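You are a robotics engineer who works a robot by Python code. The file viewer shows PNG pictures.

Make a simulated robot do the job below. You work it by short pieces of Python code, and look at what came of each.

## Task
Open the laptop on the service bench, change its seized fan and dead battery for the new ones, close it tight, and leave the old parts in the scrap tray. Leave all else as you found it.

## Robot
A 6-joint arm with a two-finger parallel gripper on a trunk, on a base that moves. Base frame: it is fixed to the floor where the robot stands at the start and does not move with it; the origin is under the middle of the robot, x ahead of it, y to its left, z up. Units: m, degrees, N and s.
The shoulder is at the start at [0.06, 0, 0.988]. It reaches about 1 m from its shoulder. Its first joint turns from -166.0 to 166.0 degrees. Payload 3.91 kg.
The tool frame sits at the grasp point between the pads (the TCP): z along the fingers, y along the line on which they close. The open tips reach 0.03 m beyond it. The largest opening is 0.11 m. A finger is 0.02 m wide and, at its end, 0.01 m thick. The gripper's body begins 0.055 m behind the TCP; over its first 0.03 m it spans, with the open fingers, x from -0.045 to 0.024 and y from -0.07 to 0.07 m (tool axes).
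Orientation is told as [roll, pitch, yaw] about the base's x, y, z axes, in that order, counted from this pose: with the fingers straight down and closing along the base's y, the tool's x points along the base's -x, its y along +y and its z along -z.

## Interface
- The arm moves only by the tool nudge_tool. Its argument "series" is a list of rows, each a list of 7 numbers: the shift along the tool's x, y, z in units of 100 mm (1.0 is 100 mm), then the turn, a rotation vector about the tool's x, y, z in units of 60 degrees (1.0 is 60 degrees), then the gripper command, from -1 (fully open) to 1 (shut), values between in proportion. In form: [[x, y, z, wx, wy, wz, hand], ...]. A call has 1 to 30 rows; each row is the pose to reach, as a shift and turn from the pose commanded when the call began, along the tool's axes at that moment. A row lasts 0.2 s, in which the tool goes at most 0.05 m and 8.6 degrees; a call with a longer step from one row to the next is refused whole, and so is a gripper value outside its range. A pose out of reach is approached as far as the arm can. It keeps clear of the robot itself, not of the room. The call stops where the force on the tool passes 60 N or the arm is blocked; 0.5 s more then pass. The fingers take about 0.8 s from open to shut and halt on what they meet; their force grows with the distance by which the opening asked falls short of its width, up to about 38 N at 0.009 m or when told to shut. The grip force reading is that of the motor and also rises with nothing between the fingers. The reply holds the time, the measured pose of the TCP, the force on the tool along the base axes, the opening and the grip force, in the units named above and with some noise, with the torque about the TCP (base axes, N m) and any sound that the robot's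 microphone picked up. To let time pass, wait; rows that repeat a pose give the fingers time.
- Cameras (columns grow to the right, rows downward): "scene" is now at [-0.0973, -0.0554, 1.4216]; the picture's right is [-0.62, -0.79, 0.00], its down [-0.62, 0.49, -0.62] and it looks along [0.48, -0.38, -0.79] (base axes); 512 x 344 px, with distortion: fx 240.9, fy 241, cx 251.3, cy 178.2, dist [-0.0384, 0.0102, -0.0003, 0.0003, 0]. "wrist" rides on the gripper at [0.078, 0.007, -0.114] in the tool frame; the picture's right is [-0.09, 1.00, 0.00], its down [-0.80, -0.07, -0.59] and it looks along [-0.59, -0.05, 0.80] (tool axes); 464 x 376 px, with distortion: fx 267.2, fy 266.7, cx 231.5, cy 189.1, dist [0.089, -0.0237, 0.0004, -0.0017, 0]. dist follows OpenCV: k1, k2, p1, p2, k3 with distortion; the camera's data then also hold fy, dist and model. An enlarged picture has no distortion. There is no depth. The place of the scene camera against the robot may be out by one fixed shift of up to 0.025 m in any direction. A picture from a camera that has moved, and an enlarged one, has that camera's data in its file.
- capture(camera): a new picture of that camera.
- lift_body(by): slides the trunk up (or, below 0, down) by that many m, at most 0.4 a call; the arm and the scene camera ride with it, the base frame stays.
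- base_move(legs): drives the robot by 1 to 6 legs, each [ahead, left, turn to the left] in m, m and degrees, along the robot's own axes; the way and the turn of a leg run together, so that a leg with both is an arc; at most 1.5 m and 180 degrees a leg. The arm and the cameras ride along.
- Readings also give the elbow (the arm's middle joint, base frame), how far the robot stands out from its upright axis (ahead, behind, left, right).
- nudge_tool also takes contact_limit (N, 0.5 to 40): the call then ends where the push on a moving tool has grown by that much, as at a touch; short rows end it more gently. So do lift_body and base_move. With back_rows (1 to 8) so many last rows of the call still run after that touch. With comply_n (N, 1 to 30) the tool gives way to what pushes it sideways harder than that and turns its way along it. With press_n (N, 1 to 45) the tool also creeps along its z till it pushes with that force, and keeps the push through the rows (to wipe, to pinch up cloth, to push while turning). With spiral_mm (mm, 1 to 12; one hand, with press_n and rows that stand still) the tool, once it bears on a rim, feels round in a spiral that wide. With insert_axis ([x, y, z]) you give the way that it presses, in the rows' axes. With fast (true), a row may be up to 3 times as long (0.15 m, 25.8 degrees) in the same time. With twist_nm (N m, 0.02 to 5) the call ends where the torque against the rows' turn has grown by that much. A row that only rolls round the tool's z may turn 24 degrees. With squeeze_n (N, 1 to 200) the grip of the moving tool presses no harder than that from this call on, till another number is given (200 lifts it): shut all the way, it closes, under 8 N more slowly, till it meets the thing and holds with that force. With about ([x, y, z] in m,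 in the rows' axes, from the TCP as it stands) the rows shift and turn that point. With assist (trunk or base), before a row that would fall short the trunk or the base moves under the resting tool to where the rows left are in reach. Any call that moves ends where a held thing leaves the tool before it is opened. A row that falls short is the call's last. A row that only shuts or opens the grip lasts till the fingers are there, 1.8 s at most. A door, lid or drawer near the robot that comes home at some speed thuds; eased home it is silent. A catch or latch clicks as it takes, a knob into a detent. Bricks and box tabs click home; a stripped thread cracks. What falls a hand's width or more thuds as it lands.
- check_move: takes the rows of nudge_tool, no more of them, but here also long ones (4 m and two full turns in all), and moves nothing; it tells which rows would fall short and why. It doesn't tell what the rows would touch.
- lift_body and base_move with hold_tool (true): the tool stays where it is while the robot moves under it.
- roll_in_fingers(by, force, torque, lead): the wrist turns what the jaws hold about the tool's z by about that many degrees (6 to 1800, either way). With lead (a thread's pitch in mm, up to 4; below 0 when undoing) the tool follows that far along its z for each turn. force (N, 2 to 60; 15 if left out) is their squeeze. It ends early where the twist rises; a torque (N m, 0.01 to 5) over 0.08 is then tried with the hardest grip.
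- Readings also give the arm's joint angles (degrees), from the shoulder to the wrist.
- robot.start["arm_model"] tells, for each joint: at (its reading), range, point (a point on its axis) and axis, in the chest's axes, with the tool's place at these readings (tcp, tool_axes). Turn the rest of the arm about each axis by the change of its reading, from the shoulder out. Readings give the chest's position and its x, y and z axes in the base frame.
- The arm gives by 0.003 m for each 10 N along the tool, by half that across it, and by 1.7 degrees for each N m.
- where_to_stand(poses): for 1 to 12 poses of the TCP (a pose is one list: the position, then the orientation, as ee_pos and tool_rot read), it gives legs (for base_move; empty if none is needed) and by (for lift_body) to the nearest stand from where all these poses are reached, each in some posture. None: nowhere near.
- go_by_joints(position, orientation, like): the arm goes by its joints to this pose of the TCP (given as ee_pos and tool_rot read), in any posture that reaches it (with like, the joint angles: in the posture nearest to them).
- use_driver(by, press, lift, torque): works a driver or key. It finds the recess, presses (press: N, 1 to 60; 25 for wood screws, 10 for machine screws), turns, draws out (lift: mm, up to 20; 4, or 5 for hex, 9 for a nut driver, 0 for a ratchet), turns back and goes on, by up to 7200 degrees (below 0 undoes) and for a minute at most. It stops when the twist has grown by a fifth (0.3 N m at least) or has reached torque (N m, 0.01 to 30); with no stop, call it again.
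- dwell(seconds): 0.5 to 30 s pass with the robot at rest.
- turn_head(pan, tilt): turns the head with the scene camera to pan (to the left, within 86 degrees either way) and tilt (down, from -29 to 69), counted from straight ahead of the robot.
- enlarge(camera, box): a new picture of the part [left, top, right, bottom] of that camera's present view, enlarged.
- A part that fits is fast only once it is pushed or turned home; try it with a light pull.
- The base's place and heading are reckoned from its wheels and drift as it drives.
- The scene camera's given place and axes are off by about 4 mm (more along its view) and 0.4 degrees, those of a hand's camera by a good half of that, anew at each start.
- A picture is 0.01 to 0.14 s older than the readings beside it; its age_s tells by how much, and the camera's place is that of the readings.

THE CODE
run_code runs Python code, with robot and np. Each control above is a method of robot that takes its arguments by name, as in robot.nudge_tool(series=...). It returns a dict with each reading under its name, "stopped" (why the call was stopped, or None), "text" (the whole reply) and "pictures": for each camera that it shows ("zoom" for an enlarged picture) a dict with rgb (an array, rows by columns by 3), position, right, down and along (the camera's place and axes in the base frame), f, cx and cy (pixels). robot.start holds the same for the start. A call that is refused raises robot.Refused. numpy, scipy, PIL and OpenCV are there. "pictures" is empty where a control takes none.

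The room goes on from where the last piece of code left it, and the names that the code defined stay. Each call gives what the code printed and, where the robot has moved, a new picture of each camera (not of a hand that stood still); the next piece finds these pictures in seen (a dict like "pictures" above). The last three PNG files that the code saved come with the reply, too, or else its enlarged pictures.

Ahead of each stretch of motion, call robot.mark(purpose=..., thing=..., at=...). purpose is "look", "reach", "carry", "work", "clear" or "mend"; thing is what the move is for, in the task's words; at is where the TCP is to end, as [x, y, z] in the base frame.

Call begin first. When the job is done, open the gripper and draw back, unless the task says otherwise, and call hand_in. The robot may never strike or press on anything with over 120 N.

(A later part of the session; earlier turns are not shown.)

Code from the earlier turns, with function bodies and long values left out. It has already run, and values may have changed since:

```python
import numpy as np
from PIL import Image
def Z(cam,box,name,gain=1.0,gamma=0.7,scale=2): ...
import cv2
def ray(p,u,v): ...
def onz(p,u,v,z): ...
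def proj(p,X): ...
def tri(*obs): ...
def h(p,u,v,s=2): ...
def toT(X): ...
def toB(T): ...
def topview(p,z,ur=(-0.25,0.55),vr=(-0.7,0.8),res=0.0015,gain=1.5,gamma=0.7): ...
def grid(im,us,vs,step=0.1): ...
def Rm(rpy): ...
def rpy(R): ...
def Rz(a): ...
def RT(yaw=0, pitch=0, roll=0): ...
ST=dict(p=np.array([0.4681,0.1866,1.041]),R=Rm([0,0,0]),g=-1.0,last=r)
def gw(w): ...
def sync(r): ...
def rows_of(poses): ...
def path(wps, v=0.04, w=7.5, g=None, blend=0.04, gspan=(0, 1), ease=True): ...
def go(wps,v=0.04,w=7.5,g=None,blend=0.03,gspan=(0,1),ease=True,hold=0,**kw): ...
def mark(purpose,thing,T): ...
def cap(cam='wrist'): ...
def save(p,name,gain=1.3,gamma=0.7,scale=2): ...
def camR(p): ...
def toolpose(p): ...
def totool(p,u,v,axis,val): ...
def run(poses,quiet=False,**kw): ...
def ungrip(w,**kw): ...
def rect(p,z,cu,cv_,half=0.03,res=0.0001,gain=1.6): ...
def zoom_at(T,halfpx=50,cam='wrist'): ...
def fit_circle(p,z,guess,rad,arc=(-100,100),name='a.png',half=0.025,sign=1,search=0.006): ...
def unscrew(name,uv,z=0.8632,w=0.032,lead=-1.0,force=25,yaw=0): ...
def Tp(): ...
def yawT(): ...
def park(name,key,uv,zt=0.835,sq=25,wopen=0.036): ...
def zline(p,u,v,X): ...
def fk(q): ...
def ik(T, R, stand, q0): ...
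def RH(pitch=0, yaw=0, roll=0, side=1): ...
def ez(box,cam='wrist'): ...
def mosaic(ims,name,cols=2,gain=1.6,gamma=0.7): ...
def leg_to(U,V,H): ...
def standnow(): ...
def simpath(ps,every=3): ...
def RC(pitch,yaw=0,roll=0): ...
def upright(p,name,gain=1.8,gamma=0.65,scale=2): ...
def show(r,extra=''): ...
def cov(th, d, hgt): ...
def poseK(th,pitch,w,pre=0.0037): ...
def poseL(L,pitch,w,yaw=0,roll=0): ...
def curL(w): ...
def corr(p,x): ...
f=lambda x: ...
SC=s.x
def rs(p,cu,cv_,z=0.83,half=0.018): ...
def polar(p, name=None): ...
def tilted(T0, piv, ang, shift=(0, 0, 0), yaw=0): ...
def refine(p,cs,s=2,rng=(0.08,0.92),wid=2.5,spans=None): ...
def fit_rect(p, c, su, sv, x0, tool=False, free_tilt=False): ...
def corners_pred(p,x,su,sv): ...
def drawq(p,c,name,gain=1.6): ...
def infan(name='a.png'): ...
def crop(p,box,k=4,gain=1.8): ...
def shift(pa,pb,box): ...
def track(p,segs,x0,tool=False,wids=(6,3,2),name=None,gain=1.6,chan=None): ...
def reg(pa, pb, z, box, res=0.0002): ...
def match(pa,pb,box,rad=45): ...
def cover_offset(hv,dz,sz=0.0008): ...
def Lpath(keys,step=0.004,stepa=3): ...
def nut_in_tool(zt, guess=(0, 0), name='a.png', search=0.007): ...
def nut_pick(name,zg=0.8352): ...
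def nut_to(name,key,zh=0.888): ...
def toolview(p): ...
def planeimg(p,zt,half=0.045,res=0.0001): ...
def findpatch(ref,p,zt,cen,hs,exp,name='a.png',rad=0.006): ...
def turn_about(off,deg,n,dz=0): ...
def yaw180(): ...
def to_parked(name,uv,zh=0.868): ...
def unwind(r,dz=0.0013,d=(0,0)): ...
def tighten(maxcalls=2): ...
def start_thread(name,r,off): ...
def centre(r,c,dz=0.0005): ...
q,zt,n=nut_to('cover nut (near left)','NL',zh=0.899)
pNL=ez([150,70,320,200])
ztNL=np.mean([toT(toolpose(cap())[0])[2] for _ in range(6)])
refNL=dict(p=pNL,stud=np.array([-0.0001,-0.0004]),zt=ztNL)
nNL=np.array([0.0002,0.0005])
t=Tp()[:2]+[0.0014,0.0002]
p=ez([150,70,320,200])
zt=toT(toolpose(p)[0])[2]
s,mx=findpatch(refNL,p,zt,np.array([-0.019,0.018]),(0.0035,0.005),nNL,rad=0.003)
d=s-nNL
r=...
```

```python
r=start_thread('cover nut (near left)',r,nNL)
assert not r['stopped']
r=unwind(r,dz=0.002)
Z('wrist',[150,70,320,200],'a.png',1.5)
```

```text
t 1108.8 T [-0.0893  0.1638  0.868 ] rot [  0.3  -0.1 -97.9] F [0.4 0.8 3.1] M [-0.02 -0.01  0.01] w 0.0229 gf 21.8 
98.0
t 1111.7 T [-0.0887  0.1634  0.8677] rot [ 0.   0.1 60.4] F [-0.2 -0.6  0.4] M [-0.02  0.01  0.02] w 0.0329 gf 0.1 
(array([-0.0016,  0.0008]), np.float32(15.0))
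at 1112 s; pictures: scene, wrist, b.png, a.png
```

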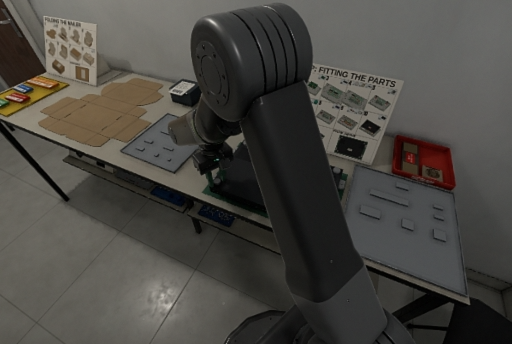

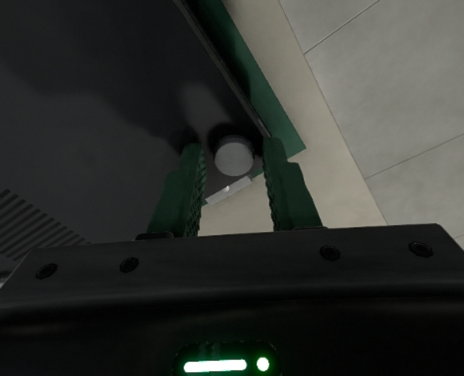

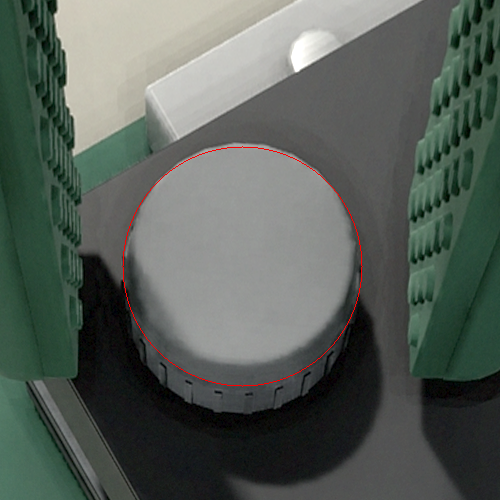

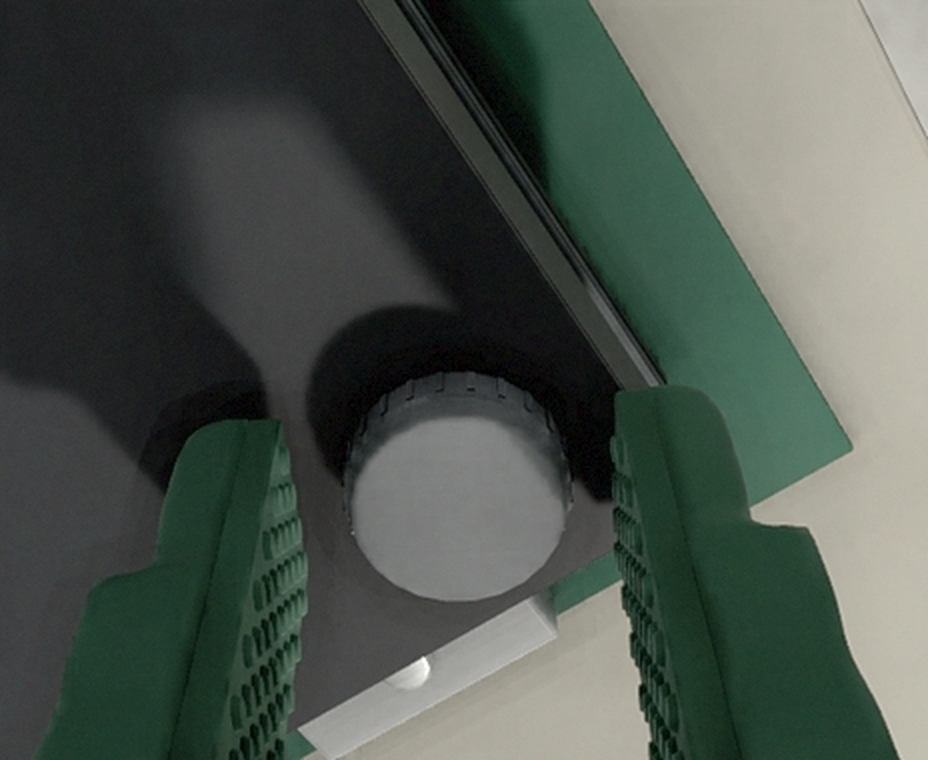

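```python
r=tighten()
Z('wrist',[150,70,320,200],'a.png',1.5)
```

```text
t 1179.2 T [-0.0886  0.1644  0.8649] rot [  0.3  -0.7 -90.9] Fm [-0.2 -0.4 -0.4] M [-0.02  0.02 -0.02] w 0.0352 gf 0.0 
   > fingers rolled: 1230.0
   > strokes: 8
[-0.0011  0.0002] 15.0
t 1222.8 T [-0.0886  0.1631  0.8671] rot [-0.5  0.9 77.8] Fm [-1.   0.2 -0.5] M [ 0.03 -0.01 -0.04] w 0.0348 gf 0.2 
   > fingers rolled: 368.0
   > strokes: 5
   > stopped: the twist at the wrist rose to the torque asked for
[-0.0017  0.001 ] 15.0
at 1223 s; pictures: scene, wrist, a.png
```

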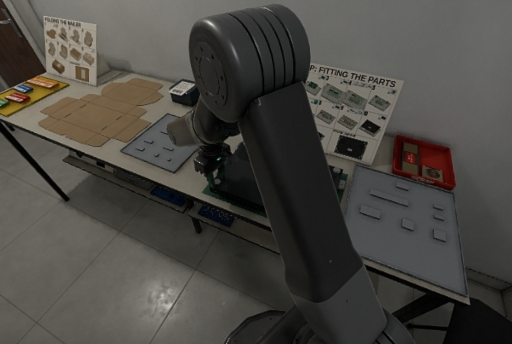

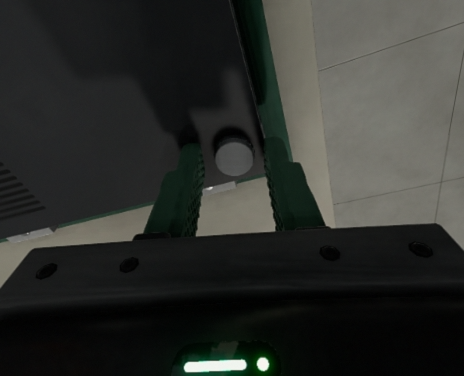

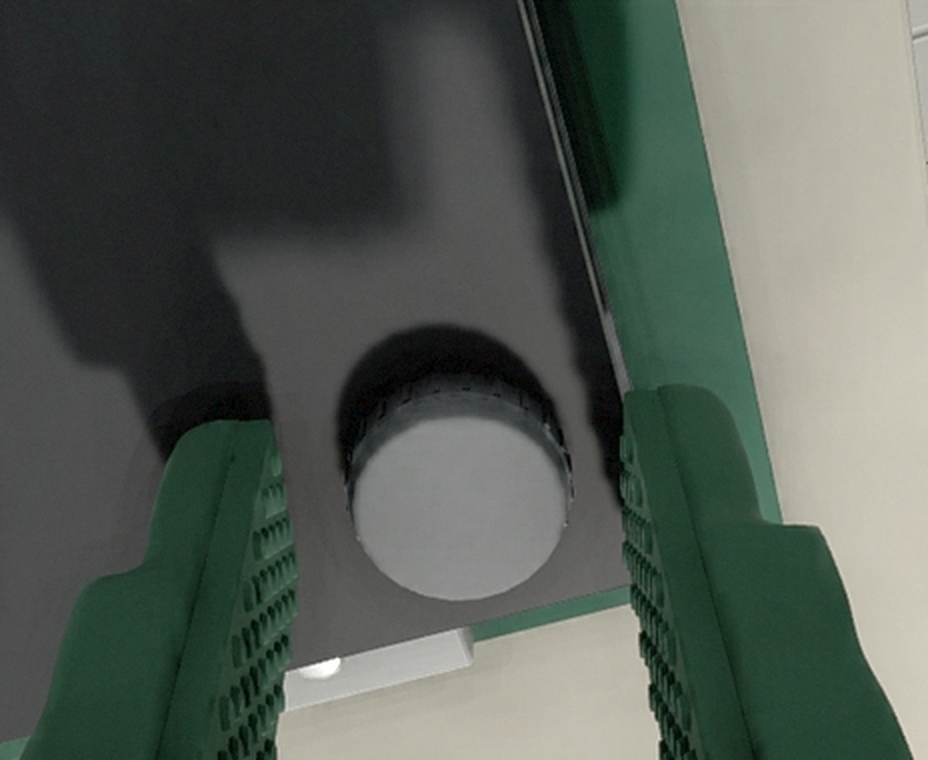

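```python
t=Tp();y=yaw180();end=[-0.13,-0.42,1.02];mark('clear','laptop',end)
r=go([(toB([t[0],t[1],0.905]),RT(y)),(toB([-0.12,0.0,0.99]),RT(y*0.55)),(toB(end),RT(0))],v=0.04,w=7,g=-1,blend=0.03,gspan=(0.2,0.7))
Z('scene',[200,135,355,245],'a.png',1.8)
Z('scene',[380,125,470,200],'b.png',1.5)
```

```text
t 1227.5 T [-0.1312 -0.4208  1.0182] rot [ 0.2 -0.3  0.1] F [-0.5 -0.1  0.9] M [ 0.01 -0.02 -0.03] w 0.11 gf 0.0
at 1228 s; pictures: scene, wrist, a.png, b.png
```

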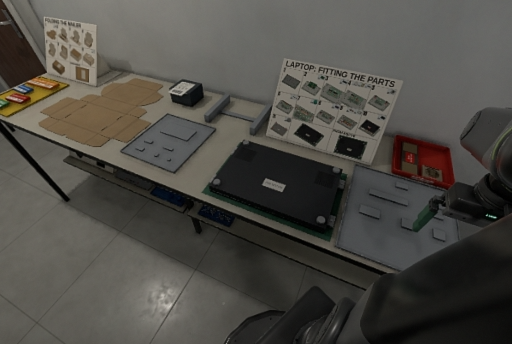

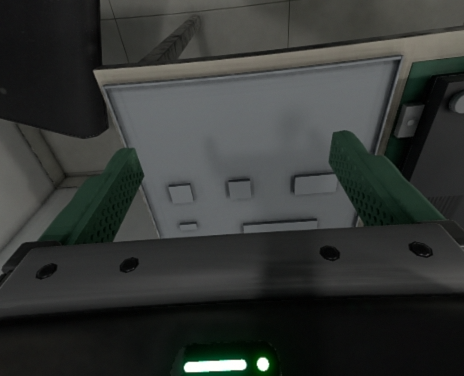

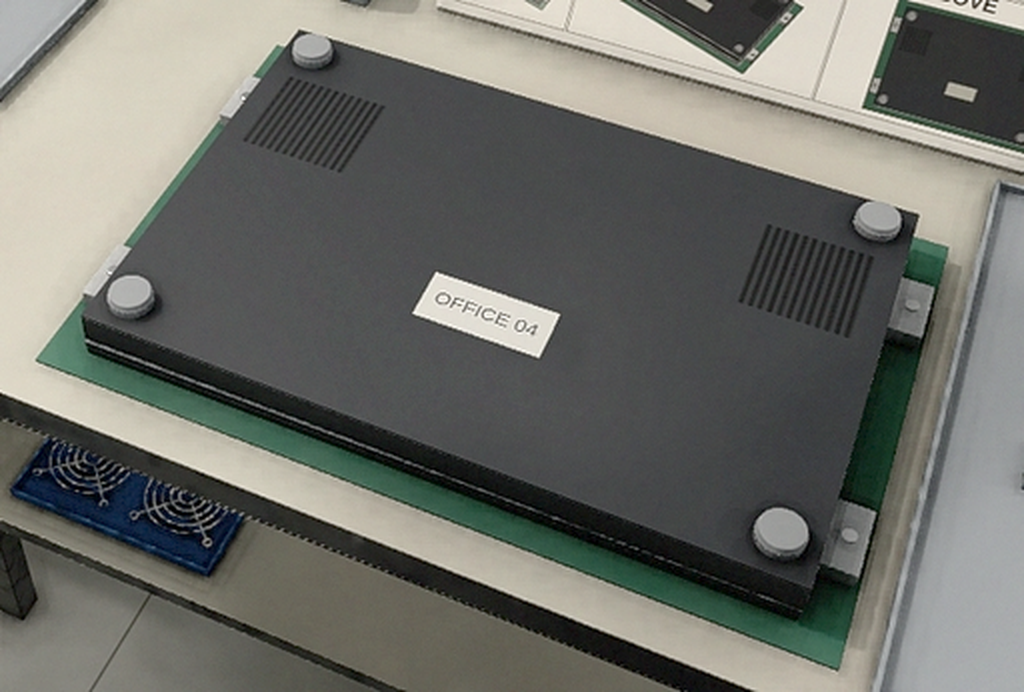

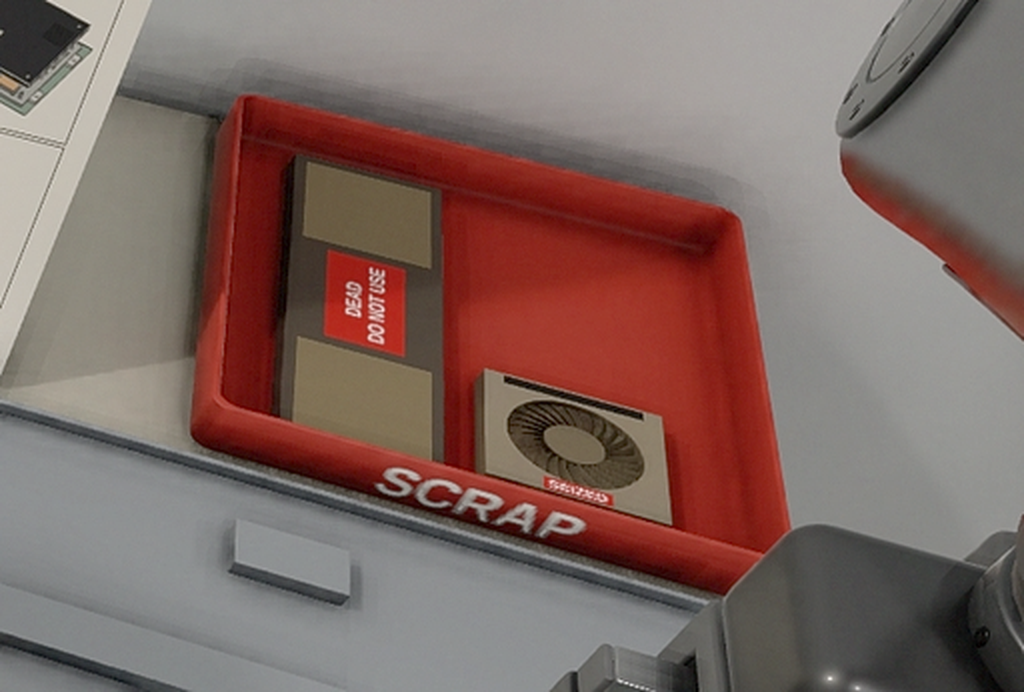

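```python
ims=[]
for b in ([204,170,232,196],[233,135,261,161],[319,155,347,181],[305,207,333,233]):
    p=robot.enlarge(camera='scene',box=b)['pictures']['zoom'];im=p['rgb']
    im=np.clip(im.astype('f4')*2.0,0,255).astype('u1');ims.append(cv2.resize(im,(480,446),interpolation=cv2.INTER_CUBIC))
Image.fromarray(np.vstack([np.hstack(ims[:2]),np.hstack(ims[2:])])).save('a.png')
s0=robot.start['pictures']['scene']['rgb'];s1=robot.capture(camera='scene')['pictures']['scene']['rgb']
Image.fromarray(np.vstack([cv2.resize(x,None,fx=2,fy=2,interpolation=cv2.INTER_CUBIC) for x in (s0,s1)])).save('b.png')
```

```text
at 1228 s; pictures: a.png, b.png
```

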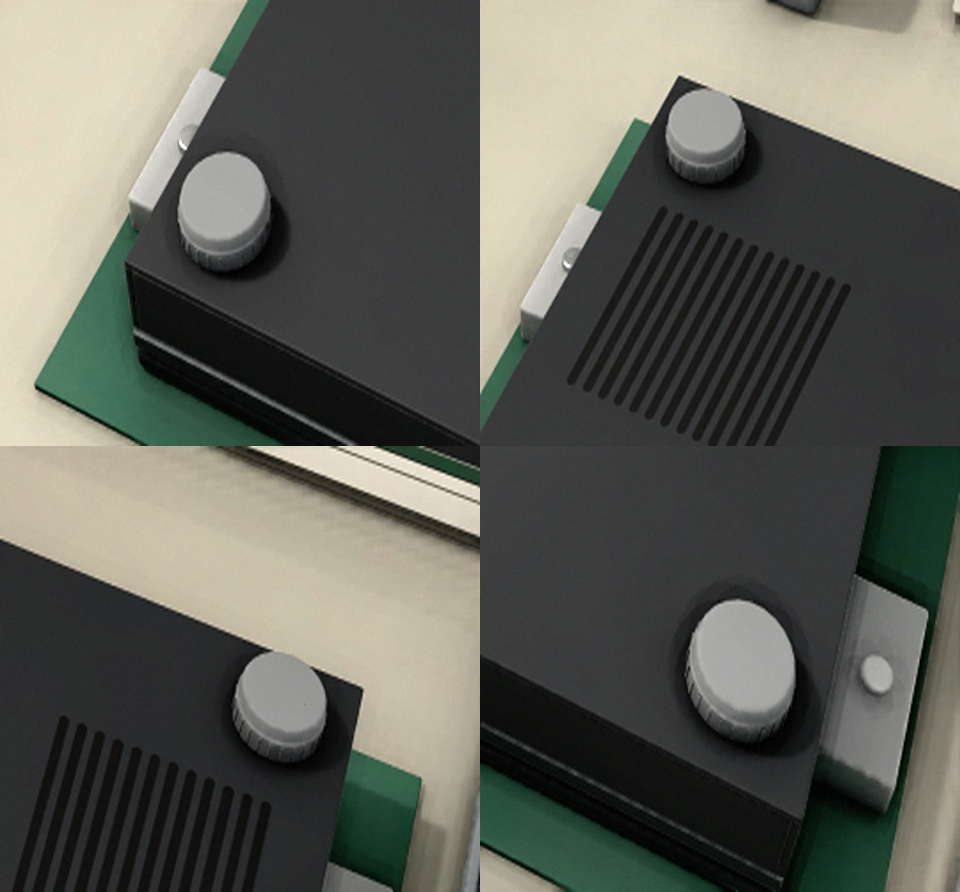

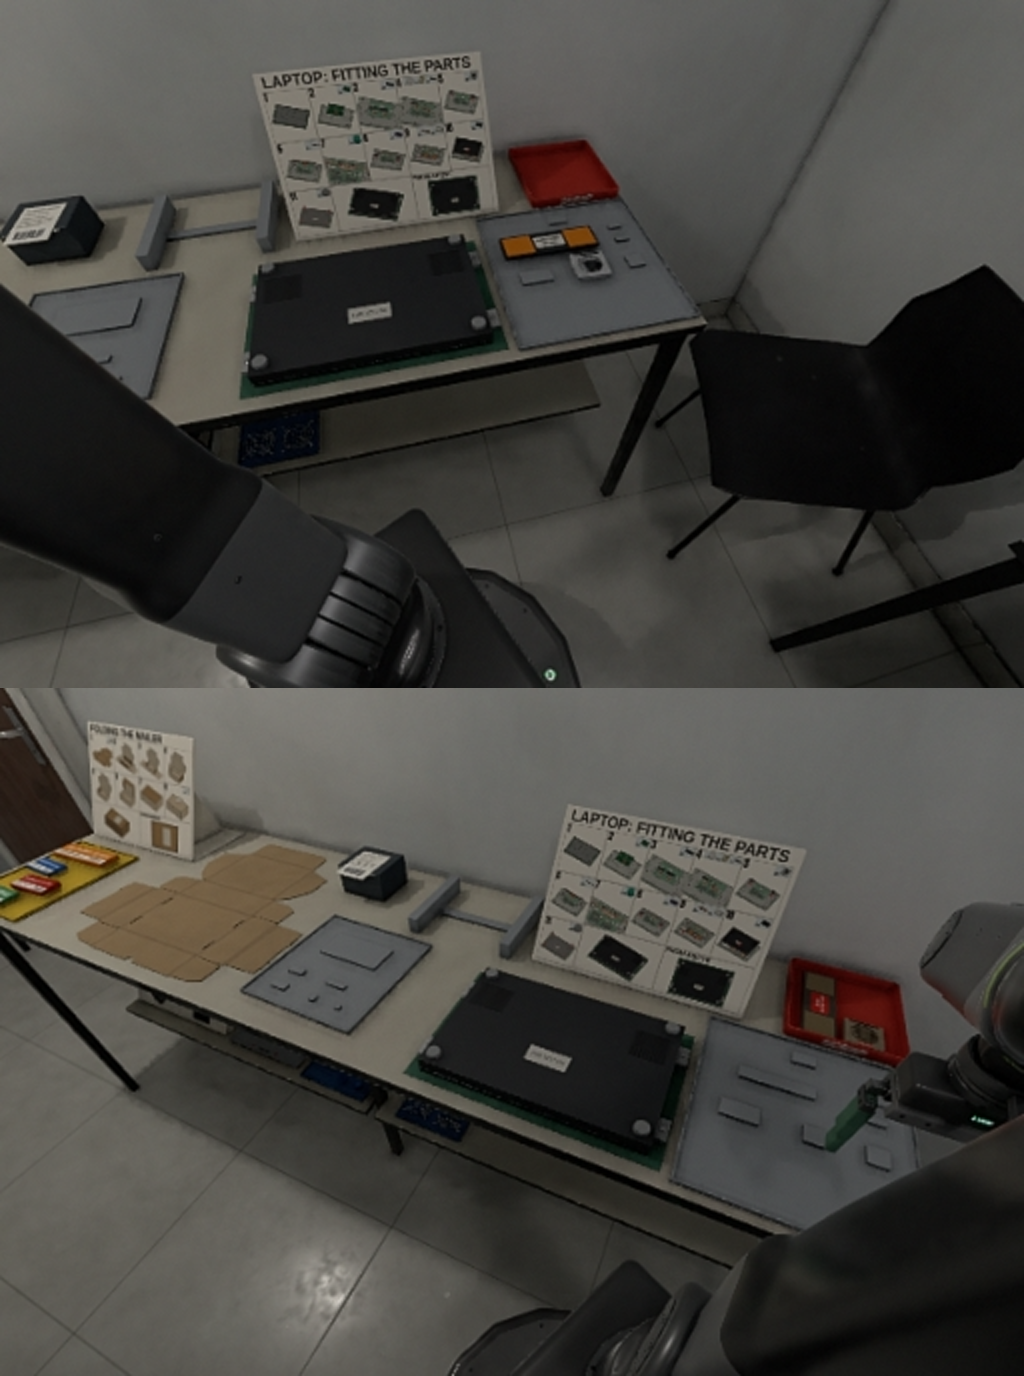

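```python
out=[]
boxes=dict(NL=[204,170,232,196],FL=[233,135,261,161],FR=[319,155,347,181],NR=[305,207,333,233])
# cover corner and nut-top centre, read off the last mosaic (480x446 tiles)
px=dict(NL=((125,263),(225,196)),FL=((199,76),(226,121)),FR=((363,241),(282,249)),NR=((321,372),(262,218)))
sg=dict(NL=(1,-1),FL=(-1,-1),FR=(-1,1),NR=(1,1))
for k,b in boxes.items():
    p=corr(robot.enlarge(camera='scene',box=b)['pictures']['zoom'],SC);H,W=p['rgb'].shape[:2]
    def ray(u,v):
        u=u*W/480;v=v*H/446
        d=np.array(p['along'])+(u-p['cx'])/p['f']*np.array(p['right'])+(v-p['cy'])/p['f']*np.array(p['down'])
        o=toT(p['position']);return o,toT(np.array(p['position'])+d*100)-o
    o,d=ray(*px[k][0]);c=o+d*(0.8355-o[2])/d[2]
    stud=c[:2]+np.array(sg[k])*[0.020,0.0195]
    o,d=ray(*px[k][1]);s=(stud-o[:2])@d[:2]/(d[:2]@d[:2]);X=o+s*d
    print(k,'corner',c.round(4),'top above cover mm',round((X[2]-0.8355)*1000,1),'miss mm',((X[:2]-stud)*1000).round(1))
```

```text
NL corner [-0.1092  0.1847  0.8355] top above cover mm 8.0 miss mm [-0.  0.]
FL corner [0.1516 0.1851 0.8355] top above cover mm 8.3 miss mm [-0.1  0.3]
FR corner [ 0.1501 -0.1986  0.8355] top above cover mm 7.4 miss mm [0.  0.9]
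NR corner [-0.1097 -0.1978  0.8355] top above cover mm 5.3 miss mm [0.  0.1]
at 1228 s; pictures: 585_zoom.png, 586_zoom.png, 587_zoom.png
```

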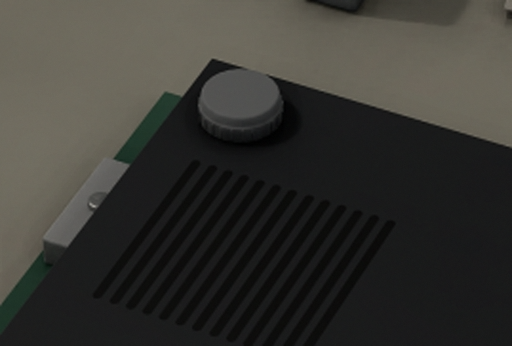

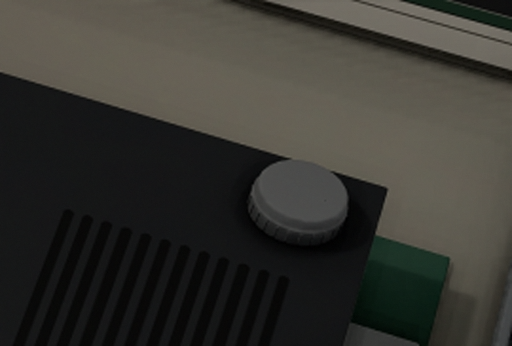

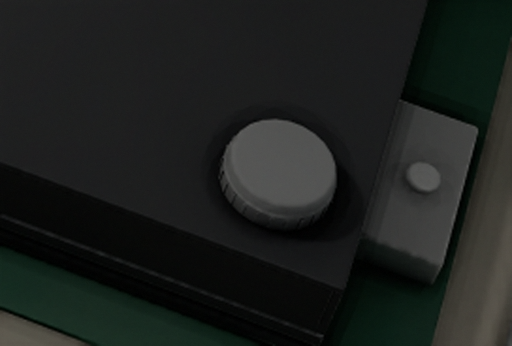

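Request:
hand_in()

```text
Handed in.
```

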